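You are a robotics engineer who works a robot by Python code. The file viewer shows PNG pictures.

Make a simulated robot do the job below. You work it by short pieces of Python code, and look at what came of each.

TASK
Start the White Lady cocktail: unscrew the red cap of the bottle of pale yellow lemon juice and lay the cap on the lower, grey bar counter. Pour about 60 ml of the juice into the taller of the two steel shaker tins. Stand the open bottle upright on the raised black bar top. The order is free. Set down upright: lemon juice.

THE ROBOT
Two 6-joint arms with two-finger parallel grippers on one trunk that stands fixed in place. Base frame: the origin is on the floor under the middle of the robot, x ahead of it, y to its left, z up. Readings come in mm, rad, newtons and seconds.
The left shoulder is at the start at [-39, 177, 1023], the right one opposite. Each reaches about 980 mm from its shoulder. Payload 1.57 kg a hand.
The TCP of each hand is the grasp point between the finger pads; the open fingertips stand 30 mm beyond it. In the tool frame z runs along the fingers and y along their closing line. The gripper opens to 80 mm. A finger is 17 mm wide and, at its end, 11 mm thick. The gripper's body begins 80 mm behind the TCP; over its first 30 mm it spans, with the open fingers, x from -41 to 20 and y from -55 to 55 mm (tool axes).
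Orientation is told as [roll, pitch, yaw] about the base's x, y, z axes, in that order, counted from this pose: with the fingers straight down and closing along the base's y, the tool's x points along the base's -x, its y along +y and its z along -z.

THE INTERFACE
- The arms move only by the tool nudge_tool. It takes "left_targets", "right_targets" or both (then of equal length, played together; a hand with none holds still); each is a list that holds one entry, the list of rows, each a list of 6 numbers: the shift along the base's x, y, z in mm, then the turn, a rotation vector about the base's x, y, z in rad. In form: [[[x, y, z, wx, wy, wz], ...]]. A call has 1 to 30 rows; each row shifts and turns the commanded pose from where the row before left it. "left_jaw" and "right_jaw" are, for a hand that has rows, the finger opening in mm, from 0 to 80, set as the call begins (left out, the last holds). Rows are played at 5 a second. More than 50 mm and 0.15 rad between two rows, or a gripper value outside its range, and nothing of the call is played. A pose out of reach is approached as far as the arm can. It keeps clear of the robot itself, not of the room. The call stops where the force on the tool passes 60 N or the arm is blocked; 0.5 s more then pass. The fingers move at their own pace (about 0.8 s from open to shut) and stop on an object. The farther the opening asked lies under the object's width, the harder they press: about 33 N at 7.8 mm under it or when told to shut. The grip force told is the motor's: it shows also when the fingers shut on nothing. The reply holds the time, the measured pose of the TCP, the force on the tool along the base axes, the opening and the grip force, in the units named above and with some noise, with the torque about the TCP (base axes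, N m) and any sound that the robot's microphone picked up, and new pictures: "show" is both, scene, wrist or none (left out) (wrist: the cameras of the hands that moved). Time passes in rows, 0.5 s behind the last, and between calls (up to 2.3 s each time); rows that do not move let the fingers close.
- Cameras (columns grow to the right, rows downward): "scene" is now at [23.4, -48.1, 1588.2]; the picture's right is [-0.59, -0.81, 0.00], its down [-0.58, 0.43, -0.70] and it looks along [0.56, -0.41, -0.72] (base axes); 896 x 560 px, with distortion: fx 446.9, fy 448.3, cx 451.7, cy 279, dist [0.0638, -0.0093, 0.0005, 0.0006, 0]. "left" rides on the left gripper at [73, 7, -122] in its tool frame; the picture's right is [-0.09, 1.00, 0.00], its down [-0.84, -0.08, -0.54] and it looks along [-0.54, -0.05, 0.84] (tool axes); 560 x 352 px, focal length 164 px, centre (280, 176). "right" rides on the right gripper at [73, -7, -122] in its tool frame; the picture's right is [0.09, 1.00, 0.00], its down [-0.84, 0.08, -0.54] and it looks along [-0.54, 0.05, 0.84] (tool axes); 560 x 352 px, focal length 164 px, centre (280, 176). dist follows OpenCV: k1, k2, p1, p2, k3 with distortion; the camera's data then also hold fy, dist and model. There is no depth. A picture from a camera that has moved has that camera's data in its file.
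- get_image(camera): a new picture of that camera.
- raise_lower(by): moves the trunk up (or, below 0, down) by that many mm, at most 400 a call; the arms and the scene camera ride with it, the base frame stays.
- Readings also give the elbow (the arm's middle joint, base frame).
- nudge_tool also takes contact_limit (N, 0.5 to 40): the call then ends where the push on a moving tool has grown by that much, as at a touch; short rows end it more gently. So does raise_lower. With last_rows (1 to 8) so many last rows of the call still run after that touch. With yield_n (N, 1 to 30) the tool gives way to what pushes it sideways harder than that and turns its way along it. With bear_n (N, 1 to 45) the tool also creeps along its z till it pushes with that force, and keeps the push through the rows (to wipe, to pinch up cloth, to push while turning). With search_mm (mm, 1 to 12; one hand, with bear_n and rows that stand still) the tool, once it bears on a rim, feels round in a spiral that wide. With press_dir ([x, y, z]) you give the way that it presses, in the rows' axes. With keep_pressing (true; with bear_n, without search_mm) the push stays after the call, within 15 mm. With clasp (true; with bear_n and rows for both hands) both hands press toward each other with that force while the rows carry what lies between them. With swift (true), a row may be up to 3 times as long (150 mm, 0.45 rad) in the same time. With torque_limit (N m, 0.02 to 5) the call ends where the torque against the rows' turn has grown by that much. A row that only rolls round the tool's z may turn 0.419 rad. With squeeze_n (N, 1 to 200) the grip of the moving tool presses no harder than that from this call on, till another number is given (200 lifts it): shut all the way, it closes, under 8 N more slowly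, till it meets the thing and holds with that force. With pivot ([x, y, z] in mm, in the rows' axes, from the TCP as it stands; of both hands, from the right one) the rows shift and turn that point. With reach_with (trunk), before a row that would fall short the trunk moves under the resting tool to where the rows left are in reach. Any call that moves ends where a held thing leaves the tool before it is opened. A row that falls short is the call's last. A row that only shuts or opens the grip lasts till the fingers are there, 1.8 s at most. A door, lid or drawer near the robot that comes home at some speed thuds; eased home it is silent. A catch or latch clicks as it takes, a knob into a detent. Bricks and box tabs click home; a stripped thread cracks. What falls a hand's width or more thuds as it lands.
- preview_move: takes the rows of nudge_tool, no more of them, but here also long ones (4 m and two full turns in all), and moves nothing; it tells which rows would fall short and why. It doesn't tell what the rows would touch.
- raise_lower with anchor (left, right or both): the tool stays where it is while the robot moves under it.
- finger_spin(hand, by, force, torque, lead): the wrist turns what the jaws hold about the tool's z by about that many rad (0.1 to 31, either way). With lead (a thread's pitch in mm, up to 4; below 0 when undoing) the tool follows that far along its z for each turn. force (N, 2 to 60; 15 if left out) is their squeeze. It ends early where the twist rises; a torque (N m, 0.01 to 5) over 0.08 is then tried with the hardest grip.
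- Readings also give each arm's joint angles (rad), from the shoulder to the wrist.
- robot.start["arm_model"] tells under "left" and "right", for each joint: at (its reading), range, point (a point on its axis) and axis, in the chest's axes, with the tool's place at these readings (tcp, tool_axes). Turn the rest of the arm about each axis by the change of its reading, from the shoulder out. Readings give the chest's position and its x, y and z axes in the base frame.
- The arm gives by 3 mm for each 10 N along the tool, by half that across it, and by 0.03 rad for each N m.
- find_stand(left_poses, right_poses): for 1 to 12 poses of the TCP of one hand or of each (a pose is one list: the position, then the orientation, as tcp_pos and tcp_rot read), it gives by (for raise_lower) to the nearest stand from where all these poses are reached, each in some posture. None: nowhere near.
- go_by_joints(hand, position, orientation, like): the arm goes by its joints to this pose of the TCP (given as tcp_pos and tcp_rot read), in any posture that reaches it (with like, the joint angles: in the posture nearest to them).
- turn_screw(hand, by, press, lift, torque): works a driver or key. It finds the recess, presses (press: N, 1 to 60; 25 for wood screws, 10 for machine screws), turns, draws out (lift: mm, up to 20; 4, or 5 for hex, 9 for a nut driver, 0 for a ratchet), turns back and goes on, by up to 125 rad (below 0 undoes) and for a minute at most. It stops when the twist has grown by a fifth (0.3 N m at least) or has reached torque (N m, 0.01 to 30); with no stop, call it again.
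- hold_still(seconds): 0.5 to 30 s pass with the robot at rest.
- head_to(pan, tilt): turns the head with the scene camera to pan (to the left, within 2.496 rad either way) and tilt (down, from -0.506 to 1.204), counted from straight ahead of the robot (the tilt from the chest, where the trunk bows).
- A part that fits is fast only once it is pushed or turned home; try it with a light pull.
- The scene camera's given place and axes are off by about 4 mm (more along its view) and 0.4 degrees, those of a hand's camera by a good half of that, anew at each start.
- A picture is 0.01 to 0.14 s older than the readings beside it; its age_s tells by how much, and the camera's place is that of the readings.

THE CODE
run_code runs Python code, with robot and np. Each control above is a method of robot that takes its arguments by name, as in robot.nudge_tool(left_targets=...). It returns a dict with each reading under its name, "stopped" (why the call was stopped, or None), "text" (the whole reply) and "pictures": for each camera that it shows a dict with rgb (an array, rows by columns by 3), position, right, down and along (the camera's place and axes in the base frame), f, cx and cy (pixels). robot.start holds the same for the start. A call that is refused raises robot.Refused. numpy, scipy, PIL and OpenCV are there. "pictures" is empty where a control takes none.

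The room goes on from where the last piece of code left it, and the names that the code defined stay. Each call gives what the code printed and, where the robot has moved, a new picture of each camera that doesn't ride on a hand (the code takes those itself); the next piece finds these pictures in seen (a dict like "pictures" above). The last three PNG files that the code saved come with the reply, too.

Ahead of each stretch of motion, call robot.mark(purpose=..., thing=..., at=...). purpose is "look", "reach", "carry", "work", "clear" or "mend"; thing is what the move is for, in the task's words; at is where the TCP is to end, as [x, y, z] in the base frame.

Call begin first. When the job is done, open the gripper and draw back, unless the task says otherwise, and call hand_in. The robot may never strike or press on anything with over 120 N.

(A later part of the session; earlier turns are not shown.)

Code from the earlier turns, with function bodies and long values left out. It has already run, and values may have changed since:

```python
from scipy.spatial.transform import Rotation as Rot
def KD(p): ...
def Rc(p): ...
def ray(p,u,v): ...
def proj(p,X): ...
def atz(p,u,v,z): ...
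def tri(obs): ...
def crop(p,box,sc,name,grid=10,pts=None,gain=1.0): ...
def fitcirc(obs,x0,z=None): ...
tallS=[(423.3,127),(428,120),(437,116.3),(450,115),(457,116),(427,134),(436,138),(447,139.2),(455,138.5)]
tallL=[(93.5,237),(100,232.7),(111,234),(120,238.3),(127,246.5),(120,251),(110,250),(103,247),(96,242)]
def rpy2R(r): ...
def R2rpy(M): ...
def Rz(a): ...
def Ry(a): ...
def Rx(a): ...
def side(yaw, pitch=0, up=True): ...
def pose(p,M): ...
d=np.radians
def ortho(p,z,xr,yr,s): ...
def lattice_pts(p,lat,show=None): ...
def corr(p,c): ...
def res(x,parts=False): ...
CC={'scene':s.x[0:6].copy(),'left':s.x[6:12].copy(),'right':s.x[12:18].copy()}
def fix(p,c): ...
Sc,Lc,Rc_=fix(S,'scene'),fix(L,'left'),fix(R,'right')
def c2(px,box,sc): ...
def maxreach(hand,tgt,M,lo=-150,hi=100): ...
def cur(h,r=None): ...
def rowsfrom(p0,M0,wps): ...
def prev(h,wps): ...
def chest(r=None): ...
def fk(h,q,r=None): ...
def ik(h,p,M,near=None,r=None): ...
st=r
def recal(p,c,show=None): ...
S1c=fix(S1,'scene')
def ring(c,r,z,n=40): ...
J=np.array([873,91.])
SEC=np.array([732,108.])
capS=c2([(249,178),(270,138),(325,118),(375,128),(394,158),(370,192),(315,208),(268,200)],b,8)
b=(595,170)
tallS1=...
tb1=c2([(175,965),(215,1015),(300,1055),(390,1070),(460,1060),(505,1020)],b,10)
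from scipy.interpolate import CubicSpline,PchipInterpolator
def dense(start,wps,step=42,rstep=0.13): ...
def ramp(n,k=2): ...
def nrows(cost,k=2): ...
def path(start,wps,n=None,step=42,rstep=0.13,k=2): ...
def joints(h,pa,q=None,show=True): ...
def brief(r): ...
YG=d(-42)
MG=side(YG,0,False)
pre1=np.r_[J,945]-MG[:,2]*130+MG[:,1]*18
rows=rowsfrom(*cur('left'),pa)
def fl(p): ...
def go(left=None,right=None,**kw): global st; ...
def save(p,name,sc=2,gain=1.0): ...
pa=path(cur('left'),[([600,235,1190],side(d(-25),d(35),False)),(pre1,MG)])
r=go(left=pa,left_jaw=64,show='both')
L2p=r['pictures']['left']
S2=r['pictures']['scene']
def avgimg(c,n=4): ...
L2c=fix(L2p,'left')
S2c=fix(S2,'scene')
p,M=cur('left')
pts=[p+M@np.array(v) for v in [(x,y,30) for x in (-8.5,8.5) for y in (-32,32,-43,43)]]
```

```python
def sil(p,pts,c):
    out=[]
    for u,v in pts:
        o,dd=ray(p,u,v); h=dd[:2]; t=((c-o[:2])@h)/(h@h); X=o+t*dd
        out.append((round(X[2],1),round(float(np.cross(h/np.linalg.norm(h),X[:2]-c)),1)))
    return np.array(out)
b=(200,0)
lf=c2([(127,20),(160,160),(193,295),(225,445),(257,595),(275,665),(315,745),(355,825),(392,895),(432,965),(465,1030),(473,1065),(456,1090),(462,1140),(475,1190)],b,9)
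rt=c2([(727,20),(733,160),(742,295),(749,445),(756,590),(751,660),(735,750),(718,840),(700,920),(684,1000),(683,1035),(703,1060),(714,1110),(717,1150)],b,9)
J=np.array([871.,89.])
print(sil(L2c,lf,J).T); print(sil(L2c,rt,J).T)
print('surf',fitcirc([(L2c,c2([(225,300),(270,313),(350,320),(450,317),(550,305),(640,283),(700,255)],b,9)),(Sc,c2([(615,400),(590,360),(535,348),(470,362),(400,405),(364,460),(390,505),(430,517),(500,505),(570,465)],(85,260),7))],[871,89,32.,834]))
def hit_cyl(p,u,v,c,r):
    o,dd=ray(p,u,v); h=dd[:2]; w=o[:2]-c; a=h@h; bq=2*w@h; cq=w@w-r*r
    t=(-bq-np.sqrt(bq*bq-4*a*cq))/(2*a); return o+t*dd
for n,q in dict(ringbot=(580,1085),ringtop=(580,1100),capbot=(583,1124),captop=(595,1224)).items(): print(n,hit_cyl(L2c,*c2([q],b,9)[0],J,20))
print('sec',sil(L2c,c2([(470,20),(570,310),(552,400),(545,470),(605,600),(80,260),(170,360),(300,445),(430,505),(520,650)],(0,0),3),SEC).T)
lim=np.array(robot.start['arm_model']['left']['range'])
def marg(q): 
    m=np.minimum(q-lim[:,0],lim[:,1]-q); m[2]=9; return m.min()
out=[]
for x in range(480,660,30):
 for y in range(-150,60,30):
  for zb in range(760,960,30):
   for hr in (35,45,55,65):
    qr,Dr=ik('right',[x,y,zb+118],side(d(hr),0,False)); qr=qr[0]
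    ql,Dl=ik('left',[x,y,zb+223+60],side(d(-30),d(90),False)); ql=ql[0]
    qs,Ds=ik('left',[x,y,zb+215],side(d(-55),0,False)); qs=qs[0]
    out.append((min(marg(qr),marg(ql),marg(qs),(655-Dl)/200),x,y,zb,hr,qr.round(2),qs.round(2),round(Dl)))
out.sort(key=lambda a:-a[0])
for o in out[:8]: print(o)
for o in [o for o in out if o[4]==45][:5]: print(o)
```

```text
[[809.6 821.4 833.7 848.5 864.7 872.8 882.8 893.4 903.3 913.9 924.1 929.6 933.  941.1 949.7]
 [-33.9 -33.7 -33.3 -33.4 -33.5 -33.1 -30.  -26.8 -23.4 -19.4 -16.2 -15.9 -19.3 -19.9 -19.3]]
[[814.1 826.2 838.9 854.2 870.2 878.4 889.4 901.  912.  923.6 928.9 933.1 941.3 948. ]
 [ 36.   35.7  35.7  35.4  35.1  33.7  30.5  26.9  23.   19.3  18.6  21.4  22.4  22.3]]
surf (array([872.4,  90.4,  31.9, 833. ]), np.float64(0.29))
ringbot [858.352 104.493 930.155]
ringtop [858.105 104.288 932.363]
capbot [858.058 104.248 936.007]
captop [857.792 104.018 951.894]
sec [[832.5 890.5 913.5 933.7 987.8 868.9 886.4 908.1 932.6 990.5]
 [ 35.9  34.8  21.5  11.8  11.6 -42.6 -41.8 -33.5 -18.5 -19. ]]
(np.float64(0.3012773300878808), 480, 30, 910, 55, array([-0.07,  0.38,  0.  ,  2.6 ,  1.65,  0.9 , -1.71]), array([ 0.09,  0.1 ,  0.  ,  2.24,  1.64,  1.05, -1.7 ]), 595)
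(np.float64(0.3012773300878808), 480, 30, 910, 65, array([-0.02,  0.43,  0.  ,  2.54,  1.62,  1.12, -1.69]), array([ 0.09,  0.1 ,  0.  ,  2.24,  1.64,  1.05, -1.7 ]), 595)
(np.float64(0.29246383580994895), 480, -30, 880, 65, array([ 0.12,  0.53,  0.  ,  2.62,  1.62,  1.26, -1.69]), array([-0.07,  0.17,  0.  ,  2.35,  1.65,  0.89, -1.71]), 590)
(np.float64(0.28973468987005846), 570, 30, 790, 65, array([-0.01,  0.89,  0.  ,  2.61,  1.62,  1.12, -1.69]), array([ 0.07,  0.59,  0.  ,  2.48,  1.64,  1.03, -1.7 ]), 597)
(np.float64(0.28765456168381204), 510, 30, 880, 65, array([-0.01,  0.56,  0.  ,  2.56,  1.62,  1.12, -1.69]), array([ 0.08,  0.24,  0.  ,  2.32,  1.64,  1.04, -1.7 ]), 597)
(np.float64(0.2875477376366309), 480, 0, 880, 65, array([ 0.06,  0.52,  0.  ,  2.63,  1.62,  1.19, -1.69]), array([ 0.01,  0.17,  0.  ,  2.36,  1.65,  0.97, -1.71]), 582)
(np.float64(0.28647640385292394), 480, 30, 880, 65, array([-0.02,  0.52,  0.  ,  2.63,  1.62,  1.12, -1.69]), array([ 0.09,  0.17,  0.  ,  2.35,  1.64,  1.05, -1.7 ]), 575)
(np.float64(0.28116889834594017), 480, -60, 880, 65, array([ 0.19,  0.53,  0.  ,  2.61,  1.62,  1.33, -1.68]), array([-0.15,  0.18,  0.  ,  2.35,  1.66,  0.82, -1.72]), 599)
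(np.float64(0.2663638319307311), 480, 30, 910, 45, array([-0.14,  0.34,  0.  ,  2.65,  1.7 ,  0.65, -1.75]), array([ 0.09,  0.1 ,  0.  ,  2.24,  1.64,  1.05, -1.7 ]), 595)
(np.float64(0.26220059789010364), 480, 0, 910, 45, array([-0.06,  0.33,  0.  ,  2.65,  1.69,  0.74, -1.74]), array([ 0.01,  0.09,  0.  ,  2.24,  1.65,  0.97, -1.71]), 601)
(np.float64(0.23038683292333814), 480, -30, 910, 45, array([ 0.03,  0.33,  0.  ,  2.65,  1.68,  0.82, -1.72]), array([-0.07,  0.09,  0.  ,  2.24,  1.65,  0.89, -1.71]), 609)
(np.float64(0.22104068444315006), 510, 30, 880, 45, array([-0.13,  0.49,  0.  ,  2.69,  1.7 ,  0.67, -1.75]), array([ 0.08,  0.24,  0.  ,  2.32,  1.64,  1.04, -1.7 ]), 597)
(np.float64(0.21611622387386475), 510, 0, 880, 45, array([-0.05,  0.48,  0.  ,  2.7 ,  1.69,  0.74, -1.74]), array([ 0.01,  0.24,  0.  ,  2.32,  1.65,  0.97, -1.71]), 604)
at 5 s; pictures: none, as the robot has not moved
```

```python
J=np.array([872.2,90.0])
g=np.r_[J,944.5]-MG[:,2]*6
pa=path(cur('left'),[(g-MG[:,2]*62+MG[:,1]*4,MG),(g,MG)],step=22)
joints('left',pa)
print(robot.preview_move(left_targets=[rowsfrom(*cur('left'),pa)])['text'])
robot.mark(purpose='reach',thing='bottle of lemon juice',at=fl(g))
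r=go(left=pa,show='both')
L3c=fix(r['pictures']['left'],'left'); S3c=fix(r['pictures']['scene'],'scene')
pts=np.vstack([ring(J,20.3,952.5,24),ring(J,20.3,936,24)])
crop(L3c,(160,0,400,260),4,'a.png',grid=20,pts=proj(L3c,pts),gain=1.4)
crop(S3c,(200,220,400,400),6,'b.png',grid=0,gain=1.2)
```

```text
[791. 186. 945.] [ 0.23  1.13  0.    2.07  1.67  0.97 -1.7 ] 589
[798. 174. 945.] [ 0.21  1.14  0.    2.05  1.67  0.95 -1.71] 594
[810. 156. 945.] [ 0.18  1.17  0.    2.02  1.68  0.92 -1.71] 602
[823. 140. 945.] [ 0.15  1.21  0.    1.97  1.68  0.89 -1.71] 612
[837. 124. 944.] [ 0.13  1.25  0.    1.92  1.68  0.87 -1.72] 624
[852. 108. 944.] [ 0.11  1.31  0.    1.85  1.68  0.85 -1.72] 636
[862.  99. 944.] [ 0.09  1.36  0.    1.78  1.68  0.83 -1.72] 646
[868.  94. 944.] [ 0.09  1.4   0.    1.74  1.68  0.82 -1.72] 650
every row is in reach
t 7.3 stopped None
left [868.3, 95.1, 943.8] [1.055, -1.564, -1.79] F [-0.4, -0.2, -1.0] T [0.02, -0.04, 0.0] open 64.1 0.1 q [0.087, 1.405, 0.0, 1.735, 1.679, 0.827, -1.724]
right [279.1, -211.0, 1393.8] [-0.001, -0.001, 0.0] F [0.3, 0.6, 0.0] T [0.02, 0.0, 0.0] open 80.0 0.1 q [0.141, 0.005, 0.0, 0.496, 0.016, 1.461, -0.141]
chest [-69.3, 0.5, 1027.1] {"left joints allow a turn about the tool's z of": [1.222, -4.712]}
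at 7 s; pictures: scene, a.png, b.png
```

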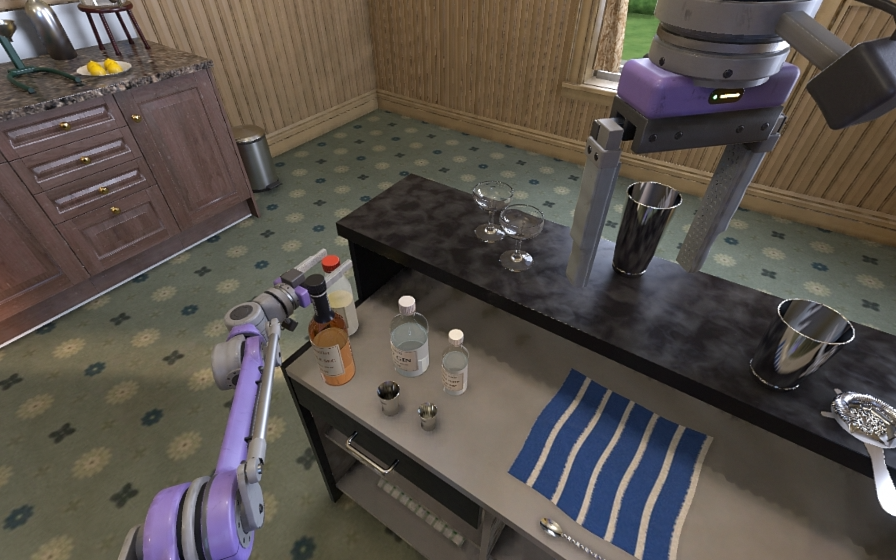

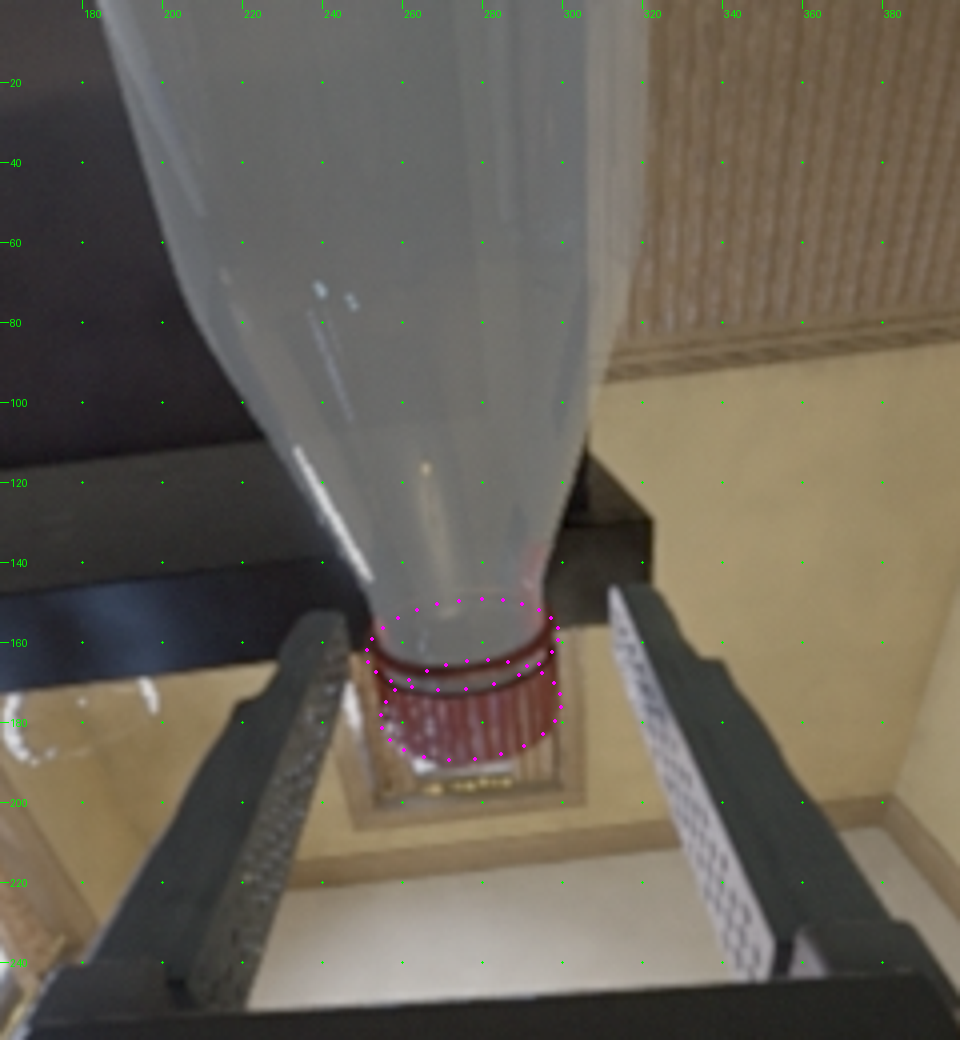

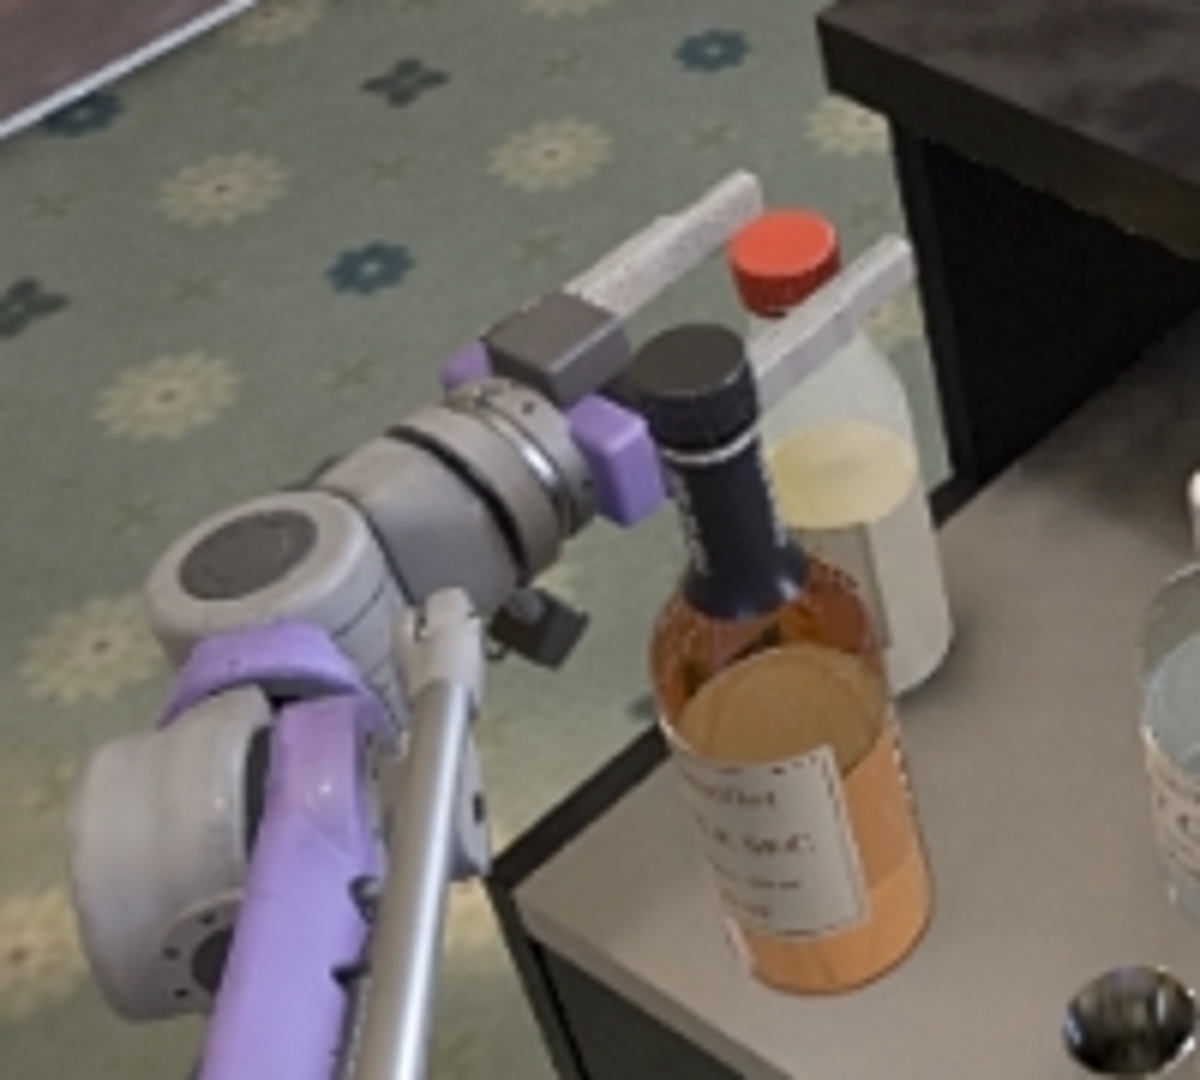

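```python
Z=[0,0,0,0,0,0]
st=robot.nudge_tool(left_targets=[[Z]],left_jaw=30); brief(st)
pg,Mg=cur('left'); BL=Mg.T@(np.r_[J,730]-pg); AL=Mg.T@np.array([0,0,1.])  # bottle base and axis in left tool
print(BL,AL)
H=np.array([510,-100.]); ZB=865; MH=side(d(-55),0,False); MR=side(d(55),0,False); GH=116
pl_end=np.r_[H,ZB]-MH@BL
wl=[([862,108,985],MG),([830,175,1030],side(d(-42),0,False)),([735,228,1060],side(d(-44),0,False)),([625,150,1078],side(d(-48),0,False)),(pl_end,MH)]
preR=np.r_[H,ZB+GH]-MR[:,2]*105
wr=[([385,-205,1160],side(d(35),d(38),False)),(preR,MR)]
pl=path(cur('left'),wl,step=38); pr=path(cur('right'),wr); n=max(len(pl),len(pr)); print(len(pl),len(pr))
pl=path(cur('left'),wl,n=n); pr=path(cur('right'),wr,n=n)
joints('left',pl); qs=joints('right',pr)
def edge(p): return (p[0]-558)*(-0.712)+(p[1]+327)*0.702
print([round(float(np.linalg.norm((p+M@BL)[:2]-[731,106]))) for p,M in pl])
print([(round(edge(fk('right',q)['wc'])),round(fk('right',q)['wc'][2])) for q in qs])
print(robot.preview_move(left_targets=[rowsfrom(*cur('left'),pl)],right_targets=[rowsfrom(*cur('right'),pr)])['text'])
```

```text
t 8.5 stopped None
left [868.3, 95.2, 944.0] [1.127, -1.565, -1.862] F [-0.6, 0.0, -0.1] T [-0.07, 0.04, -0.03] open 37.2 32.6 q [0.087, 1.407, 0.0, 1.733, 1.681, 0.827, -1.723]
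right [279.0, -211.0, 1393.7] [-0.001, -0.001, 0.0] F [0.0, 0.0, -0.5] T [0.02, -0.04, -0.04] open 80.0 0.0 q [0.141, 0.005, 0.0, 0.496, 0.016, 1.461, -0.141]
chest [-69.4, 0.4, 1027.1] {'left_mean force': [-0.21, -0.42, -0.16], 'right_mean force': [-0.1, -0.09, 0.14], "left joints allow a turn about the tool's z of": [1.222, -4.712]}
[213.974  -2.362   6.913] [-1.     0.005 -0.002]
20 17
[867.  97. 956.] [ 0.09  1.38  0.    1.73  1.68  0.83 -1.72] 650
[864. 105. 979.] [ 0.1   1.31  0.    1.74  1.68  0.84 -1.72] 645
[ 854.  128. 1004.] [ 0.13  1.22  0.    1.75  1.68  0.87 -1.71] 637
[ 841.  158. 1021.] [ 0.18  1.15  0.    1.77  1.67  0.92 -1.71] 629
[ 820.  185. 1036.] [ 0.22  1.07  0.    1.81  1.67  0.96 -1.7 ] 615
[ 793.  206. 1046.] [ 0.26  0.98  0.    1.88  1.67  1.01 -1.7 ] 595
[ 761.  223. 1054.] [ 0.3   0.89  0.    1.94  1.66  1.06 -1.69] 572
[ 726.  227. 1062.] [ 0.33  0.8   0.    2.01  1.66  1.1  -1.69] 544
[ 693.  213. 1069.] [ 0.33  0.71  0.    2.07  1.66  1.12 -1.69] 513
[ 664.  191. 1074.] [ 0.31  0.63  0.    2.13  1.66  1.12 -1.69] 483
[ 638.  165. 1077.] [ 0.28  0.55  0.    2.18  1.65  1.11 -1.69] 455
[ 614.  137. 1078.] [ 0.25  0.49  0.    2.22  1.65  1.1  -1.69] 429
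[ 592.  108. 1078.] [ 0.2   0.44  0.    2.26  1.65  1.07 -1.69] 405
[ 572.   77. 1079.] [ 0.15  0.39  0.    2.3   1.65  1.04 -1.7 ] 384
[ 554.   46. 1079.] [ 0.09  0.35  0.    2.32  1.65  1.   -1.7 ] 366
[ 539.   12. 1079.] [ 0.02  0.32  0.    2.35  1.65  0.94 -1.71] 351
[ 526.  -22. 1079.] [-0.05  0.3   0.    2.36  1.66  0.88 -1.71] 342
[ 515.  -57. 1079.] [-0.13  0.29  0.    2.37  1.66  0.82 -1.72] 337
[ 510.  -81. 1079.] [-0.19  0.3   0.    2.37  1.66  0.77 -1.73] 337
[ 508.  -93. 1079.] [-0.21  0.3   0.    2.37  1.66  0.75 -1.73] 338
[ 282. -211. 1388.] [ 0.14 -0.03  0.    0.54  0.02  1.43 -0.16] 634
[ 288. -211. 1375.] [ 0.15 -0.1   0.    0.61  0.04  1.38 -0.22] 620
[ 298. -211. 1356.] [ 0.17 -0.18  0.    0.7   0.08  1.31 -0.31] 597
[ 307. -211. 1337.] [ 0.2  -0.25  0.    0.79  0.13  1.24 -0.41] 573
[ 317. -210. 1317.] [ 0.23 -0.31  0.    0.87  0.2   1.18 -0.52] 548
[ 327. -210. 1296.] [ 0.27 -0.36  0.    0.96  0.29  1.14 -0.65] 521
[ 337. -209. 1274.] [ 0.31 -0.4   0.    1.05  0.39  1.1  -0.78] 493
[ 346. -208. 1252.] [ 0.35 -0.43  0.    1.15  0.5   1.09 -0.91] 463
[ 357. -208. 1228.] [ 0.39 -0.45  0.    1.26  0.62  1.08 -1.05] 433
[ 367. -207. 1204.] [ 0.43 -0.45  0.    1.38  0.74  1.09 -1.17] 403
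[ 378. -206. 1178.] [ 0.46 -0.43  0.    1.52  0.85  1.11 -1.28] 372
[ 389. -205. 1151.] [ 0.48 -0.39  0.    1.67  0.97  1.14 -1.37] 342
[ 399. -203. 1125.] [ 0.5  -0.31  0.    1.83  1.08  1.18 -1.45] 317
[ 408. -201. 1099.] [ 0.51 -0.2   0.    2.    1.18  1.22 -1.51] 298
[ 417. -198. 1075.] [ 0.51 -0.07  0.    2.18  1.28  1.27 -1.56] 286
[ 426. -195. 1051.] [ 0.51  0.08  0.    2.34  1.37  1.31 -1.6 ] 281
[ 434. -192. 1027.] [ 0.51  0.24  0.    2.5   1.46  1.36 -1.63] 285
[ 442. -189. 1004.] [ 0.49  0.41  0.    2.63  1.55  1.4  -1.65] 295
[ 447. -187.  989.] [ 0.48  0.52  0.    2.7   1.61  1.43 -1.67] 306
[ 450. -186.  981.] [ 0.48  0.57  0.    2.73  1.63  1.44 -1.67] 312
[141, 136, 127, 122, 118, 114, 115, 115, 106, 101, 104, 116, 136, 160, 187, 215, 244, 273, 292, 302]
[(282, 1608), (284, 1595), (287, 1574), (288, 1550), (287, 1525), (285, 1498), (281, 1468), (275, 1436), (267, 1401), (258, 1364), (248, 1324), (236, 1281), (224, 1238), (210, 1195), (196, 1152), (182, 1110), (167, 1067), (153, 1024), (144, 995), (139, 981)]
every row is in reach
at 9 s; pictures: scene
```

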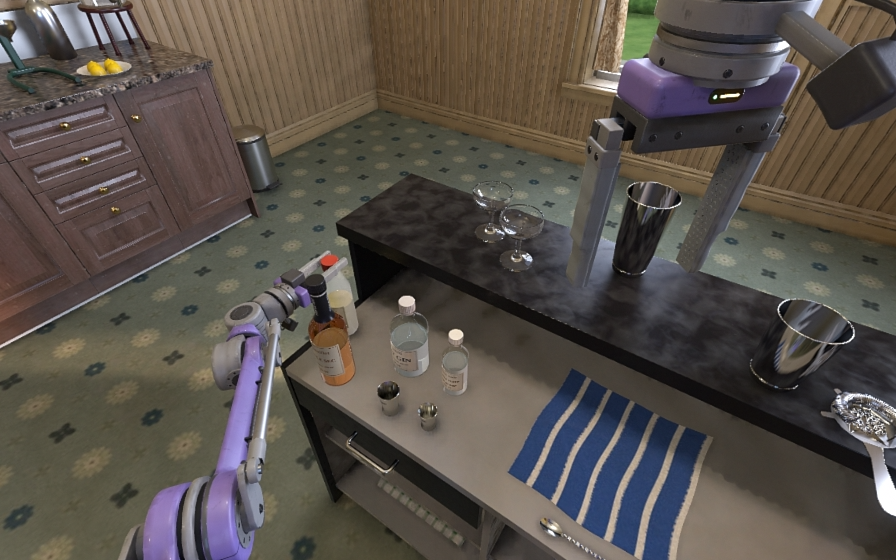

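```python
wl=[([862,108,985],MG),([830,178,1030],side(d(-42),0,False)),([732,235,1060],side(d(-44),0,False)),([615,160,1078],side(d(-48),0,False)),(pl_end,MH)]
pl=path(cur('left'),wl,step=38,k=3); n=len(pl); pr=path(cur('right'),wr,n=n,k=3)
print([round(float(np.linalg.norm((p+M@BL)[:2]-[731,106]))) for p,M in pl])
robot.mark(purpose='carry',thing='bottle of lemon juice',at=fl(pl_end))
r=go(left=pl,right=pr,show='both'); st4=r
L4c=fix(r['pictures']['left'],'left'); R4c=fix(r['pictures']['right'],'right'); S4c=fix(r['pictures']['scene'],'scene')
def bring(base,ax,r,h,n=24):
    e1=np.cross(ax,[0.3,1,0.01]); e1/=np.linalg.norm(e1); e2=np.cross(ax,e1); th=np.linspace(0,2*np.pi,n,endpoint=False)
    return base+ax*h+r*(np.outer(np.cos(th),e1)+np.outer(np.sin(th),e2))
p,M=cur('left'); base=p+M@BL; ax=M@AL
def bpts(base,ax): return np.vstack([bring(base,ax,r_,h_) for r_,h_ in [(34.5,3),(34.5,60),(32,103),(34.5,140),(20.3,206),(20.3,222.5)]])
pts=bpts(base,ax); print(base,ax)
crop(R4c,(100,0,460,260),4,'a.png',grid=20,pts=proj(R4c,pts),gain=1.3)
crop(L4c,(100,0,460,260),3,'b.png',grid=20,pts=proj(L4c,pts),gain=1.3)
crop(S4c,(340,260,580,500),5,'c.png',grid=20,pts=proj(S4c,pts),gain=1.1)
```

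```text
[141, 138, 131, 124, 122, 119, 119, 122, 119, 114, 114, 122, 136, 156, 180, 206, 233, 260, 281, 295, 302]
t 13.2 stopped None
left [509.1, -94.7, 1078.5] [-0.401, -1.565, -0.556] F [-0.8, 0.4, -4.1] T [0.02, -0.01, 0.03] open 37.2 32.2 q [-0.22, 0.291, 0.0, 2.361, 1.66, 0.74, -1.726]
right [449.4, -187.6, 981.7] [0.646, -1.568, 0.316] F [0.5, 0.1, 0.0] T [0.0, 0.03, 0.0] open 80.0 0.1 q [0.483, 0.567, 0.0, 2.73, 1.632, 1.449, -1.669]
chest [-69.2, 0.5, 1027.1] {"left joints allow a turn about the tool's z of": [1.222, -4.712], "right joints allow a turn about the tool's z of": [4.538, -1.222]}
[ 510.097 -101.057  864.498] [0.008 0.002 1.   ]
at 13 s; pictures: scene, a.png, b.png, c.png
```

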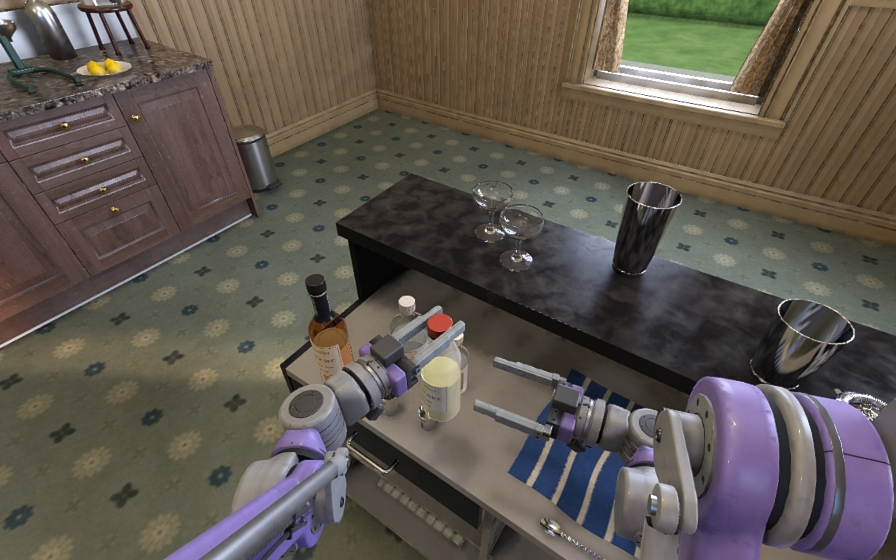

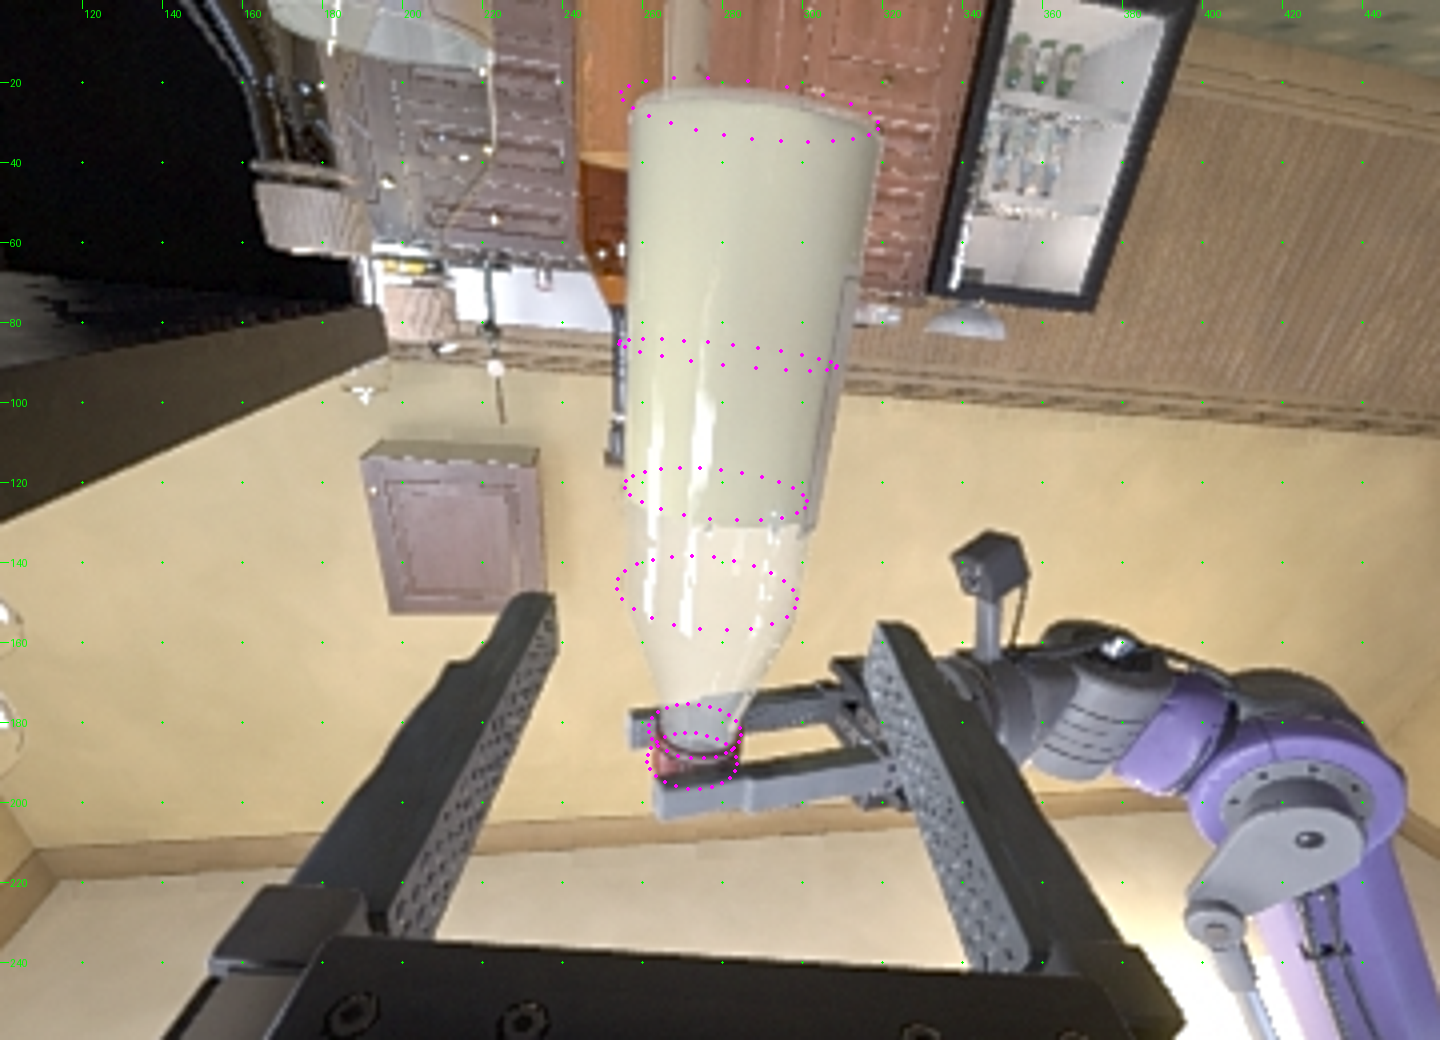

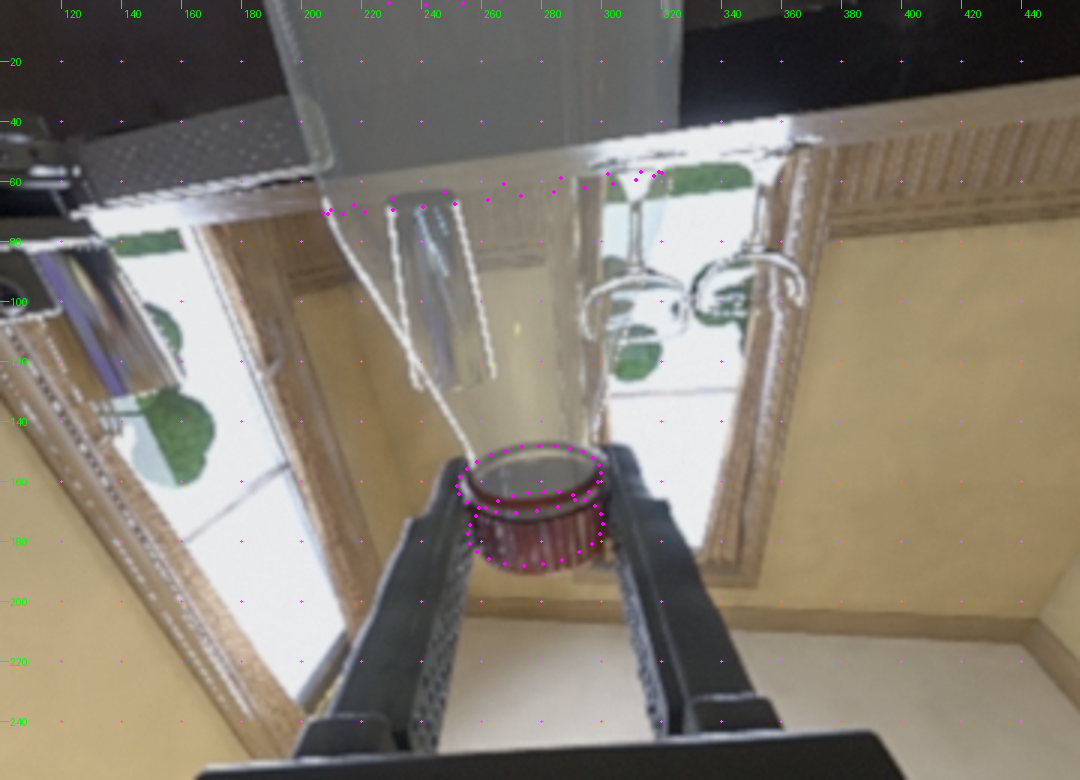

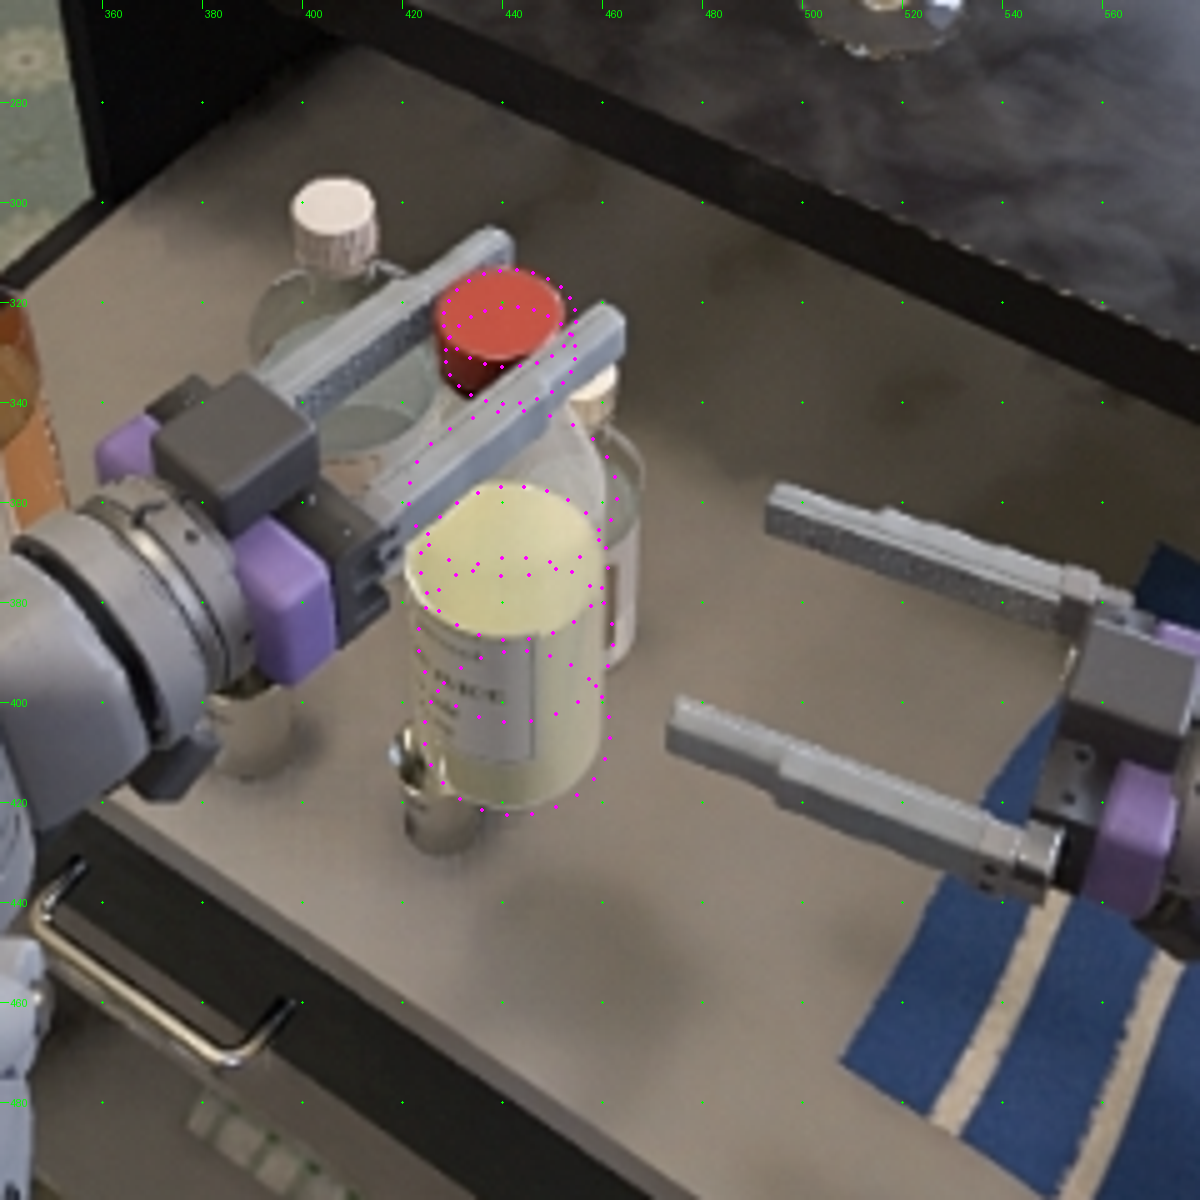

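```python
R4c=fix(avgimg('right',6),'right')
crop(R4c,(240,10,330,110),12,'a.png')
crop(R4c,(240,110,330,210),12,'b.png')
p,M=cur('right')
pts=[p+M@np.array(v) for v in [(x,y,z) for x in (-8.5,8.5) for y in (-40,40) for z in (30,0,-30,-60)]]
crop(R4c,(170,130,390,250),7,'c.png',pts=proj(R4c,pts))
```

```text
at 13 s; pictures: a.png, b.png, c.png
```

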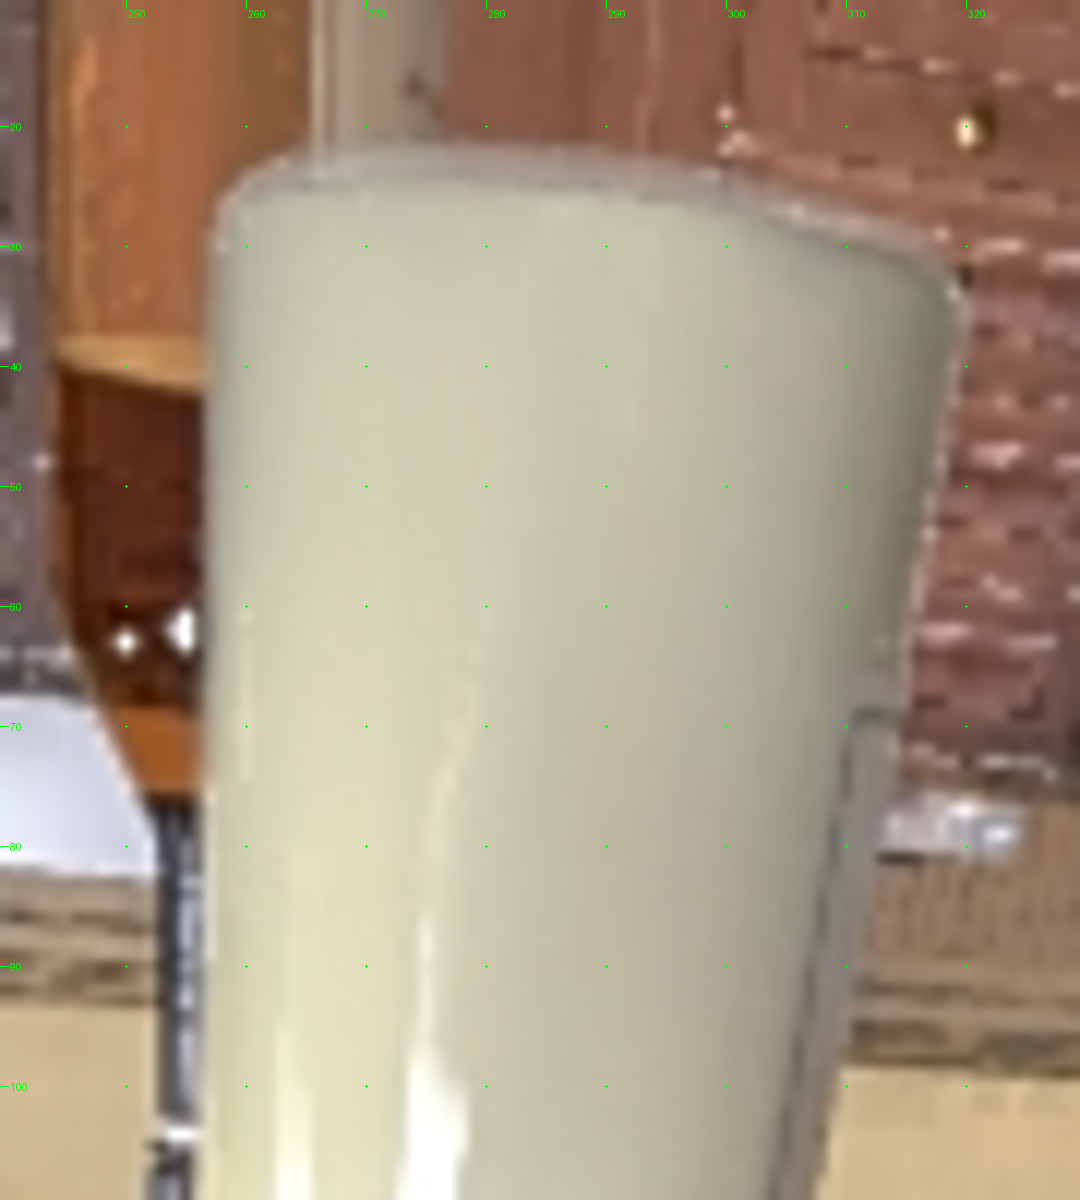

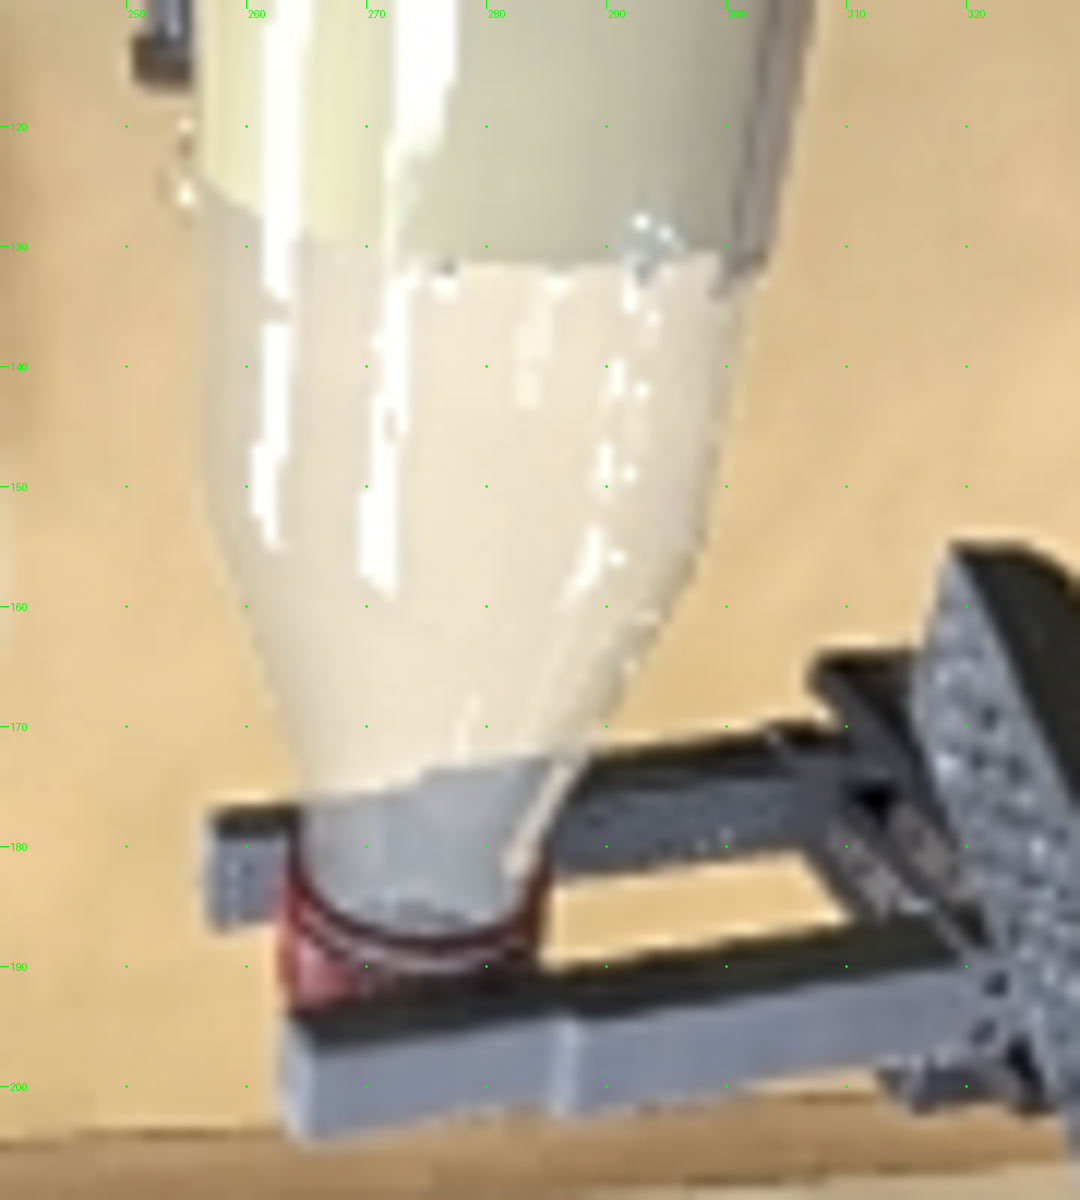

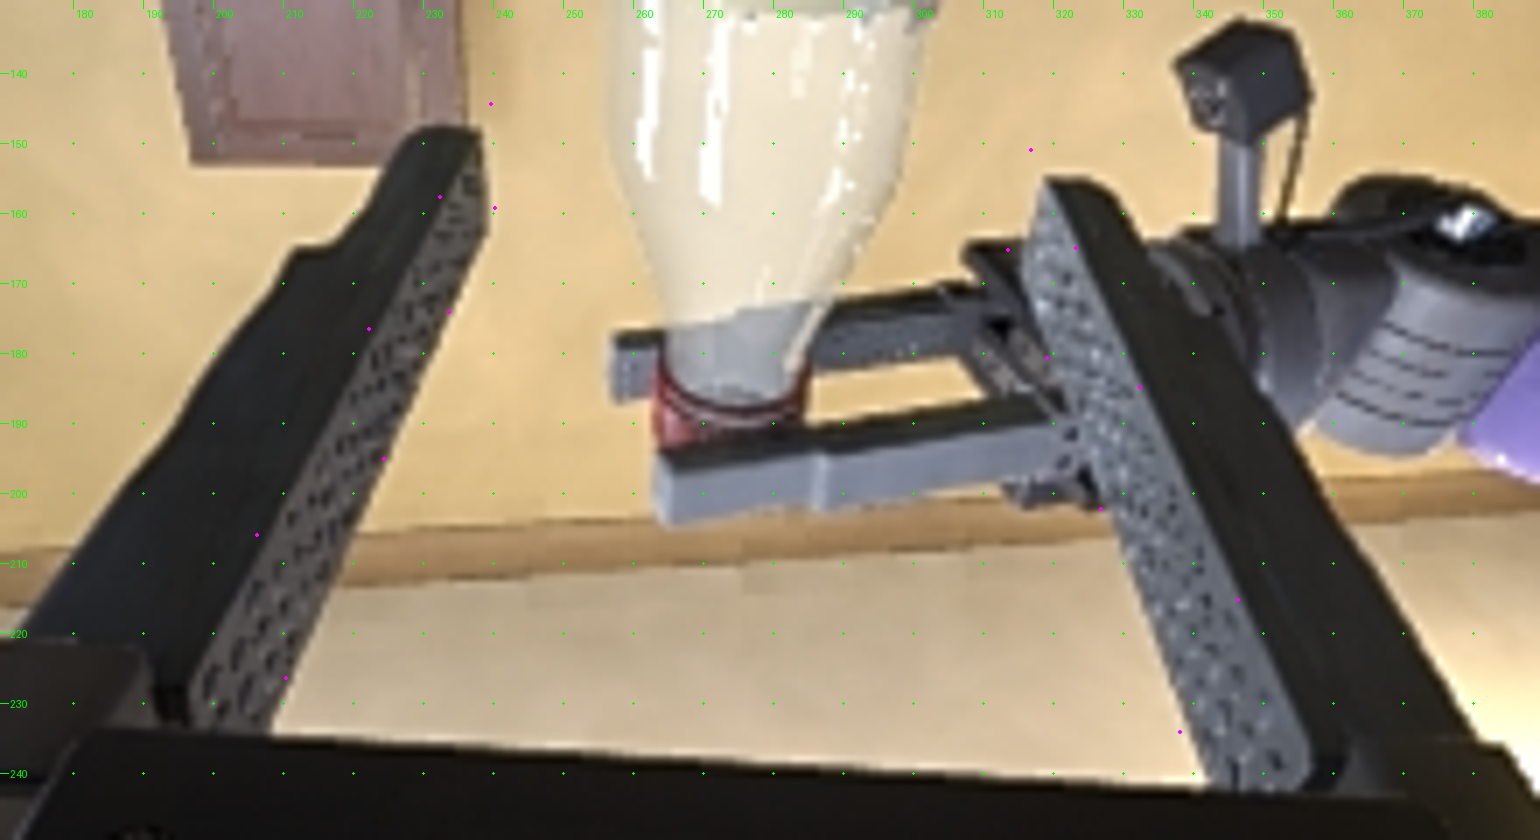

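```python
R4p=avgimg('right',3)
CC['right'][:3]=[0.5,0.3,-0.5]
R4c=fix(R4p,'right')
ba=(240,10); bb=(240,110)
lf=c2([(213,240),(207,400),(206,600),(205,760),(201,950),(197,1180)],ba,12)+c2([(195,60),(198,300),(198,470),(215,550),(255,650),(295,760),(302,830),(282,900),(281,980)],bb,12)
rt=c2([(966,320),(942,480),(912,650),(885,800),(852,1020),(828,1180)],ba,12)+c2([(805,70),(770,260),(735,420),(703,560),(650,645),(590,750),(550,830),(548,900),(540,960)],bb,12)
p,M=cur('left'); capc=p+M@np.array([0,0,7.]); print(capc)
c=capc[:2]
print(sil(R4c,lf,c).T); print(sil(R4c,rt,c).T)
for q in [(225,200),(330,240),(430,257),(520,262),(600,262),(700,252)]: print('level',hit_cyl(R4c,*c2([q],bb,12)[0],c,33))
def hit_far(p,u,v,c,r):
    o,dd=ray(p,u,v); h=dd[:2]; w=o[:2]-c; a=h@h; bq=2*w@h; cq=w@w-r*r
    return o+dd*(-bq+np.sqrt(bq*bq-4*a*cq))/(2*a)
for q in [(400,143),(580,147),(750,178)]: print('bottom',hit_far(R4c,*c2([q],ba,12)[0],c,31))
for q in [(400,180),(580,185),(750,215)]: print('liq bottom',hit_far(R4c,*c2([q],ba,12)[0],c,30))
for q in [(430,935),(430,968)]: print('ring,capbot',hit_cyl(R4c,*c2([q],bb,12)[0],c,20))
```

```text
[ 513.132 -100.422 1078.463]
[[ 874.2  885.2  900.1  913.   929.6  951.8  960.2  987.6 1009.4 1020.4 1035.1 1052.3 1064.  1076.2 1090.8]
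 [ -29.3  -29.6  -29.5  -29.4  -29.6  -29.8  -29.9  -29.3  -29.   -26.8  -21.3  -15.4  -13.9  -16.3  -16. ]]
[[ 874.2  885.4  898.2  910.3  929.7  945.2  954.6  975.9  995.8 1014.8 1028.3 1045.9 1059.9 1071.8 1082.7]
 [  37.9   38.2   38.1   38.    38.4   38.8   38.    37.7   36.8   35.8   30.8   24.9   20.9   21.9   21.9]]
level [ 520.034 -132.692  969.872]
level [ 505.869 -132.613  970.653]
level [ 496.009 -128.633  970.757]
level [ 488.847 -122.766  970.679]
level [ 483.709 -115.366  970.918]
level [ 480.134 -100.076  972.089]
bottom [540.758 -86.358 860.781]
bottom [528.347 -73.413 858.848]
bottom [510.913 -69.502 860.892]
liq bottom [539.992 -87.061 863.645]
liq bottom [527.506 -74.09  861.824]
liq bottom [509.772 -70.611 863.836]
ring,capbot [ 498.082 -113.595 1066.759]
ring,capbot [ 497.799 -113.264 1072.408]
at 13 s; pictures: none, as the robot has not moved
```

```python
c=np.array([509.9,-98.1])
for q in [(400,143),(580,147),(750,178)]: print('bottom',hit_cyl(R4c,*c2([q],ba,12)[0],c,31))
for q in [(400,180),(580,185),(750,215)]: print('liq bottom',hit_cyl(R4c,*c2([q],ba,12)[0],c,30))
gR=np.r_[c,985]
robot.mark(purpose='reach',thing='bottle of lemon juice',at=fl(gR))
r=go(right=path(cur('right'),[(gR,MR)],step=22),show='both')
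R5c=fix(avgimg('right',4),'right'); S5c=fix(r['pictures']['scene'],'scene')
PROF=[(33.8,3),(33.8,60),(33,99.7),(33.8,137),(20.2,201.3),(20.2,217.5)]
def bpts(base,ax): return np.vstack([bring(base,ax,r_,h_) for r_,h_ in PROF])
pts=bpts(np.r_[c,871],np.array([0,0,1.]))
crop(R5c,(160,0,400,260),5,'a.png',grid=20,pts=proj(R5c,pts))
```

```text
bottom [ 507.882 -129.034  870.751]
bottom [ 494.072 -124.755  870.586]
bottom [ 484.309 -115.596  870.819]
liq bottom [ 508.449 -128.065  872.682]
liq bottom [ 494.413 -123.794  872.541]
liq bottom [ 484.653 -114.304  872.71 ]
t 15.0 stopped None
left [509.3, -94.3, 1078.5] [-0.412, -1.567, -0.543] F [0.1, 0.4, -2.9] T [0.03, 0.0, 0.0] open 37.2 32.5 q [-0.218, 0.291, 0.0, 2.361, 1.66, 0.74, -1.726]
right [510.3, -96.8, 984.2] [0.542, -1.568, 0.421] F [0.8, 0.3, -0.1] T [-0.02, 0.03, -0.03] open 80.0 0.0 q [0.234, 0.576, 0.0, 2.648, 1.635, 1.201, -1.684]
chest [-69.1, 0.5, 1027.1] {"right joints allow a turn about the tool's z of": [4.538, -1.222]}
at 15 s; pictures: scene, a.png
```

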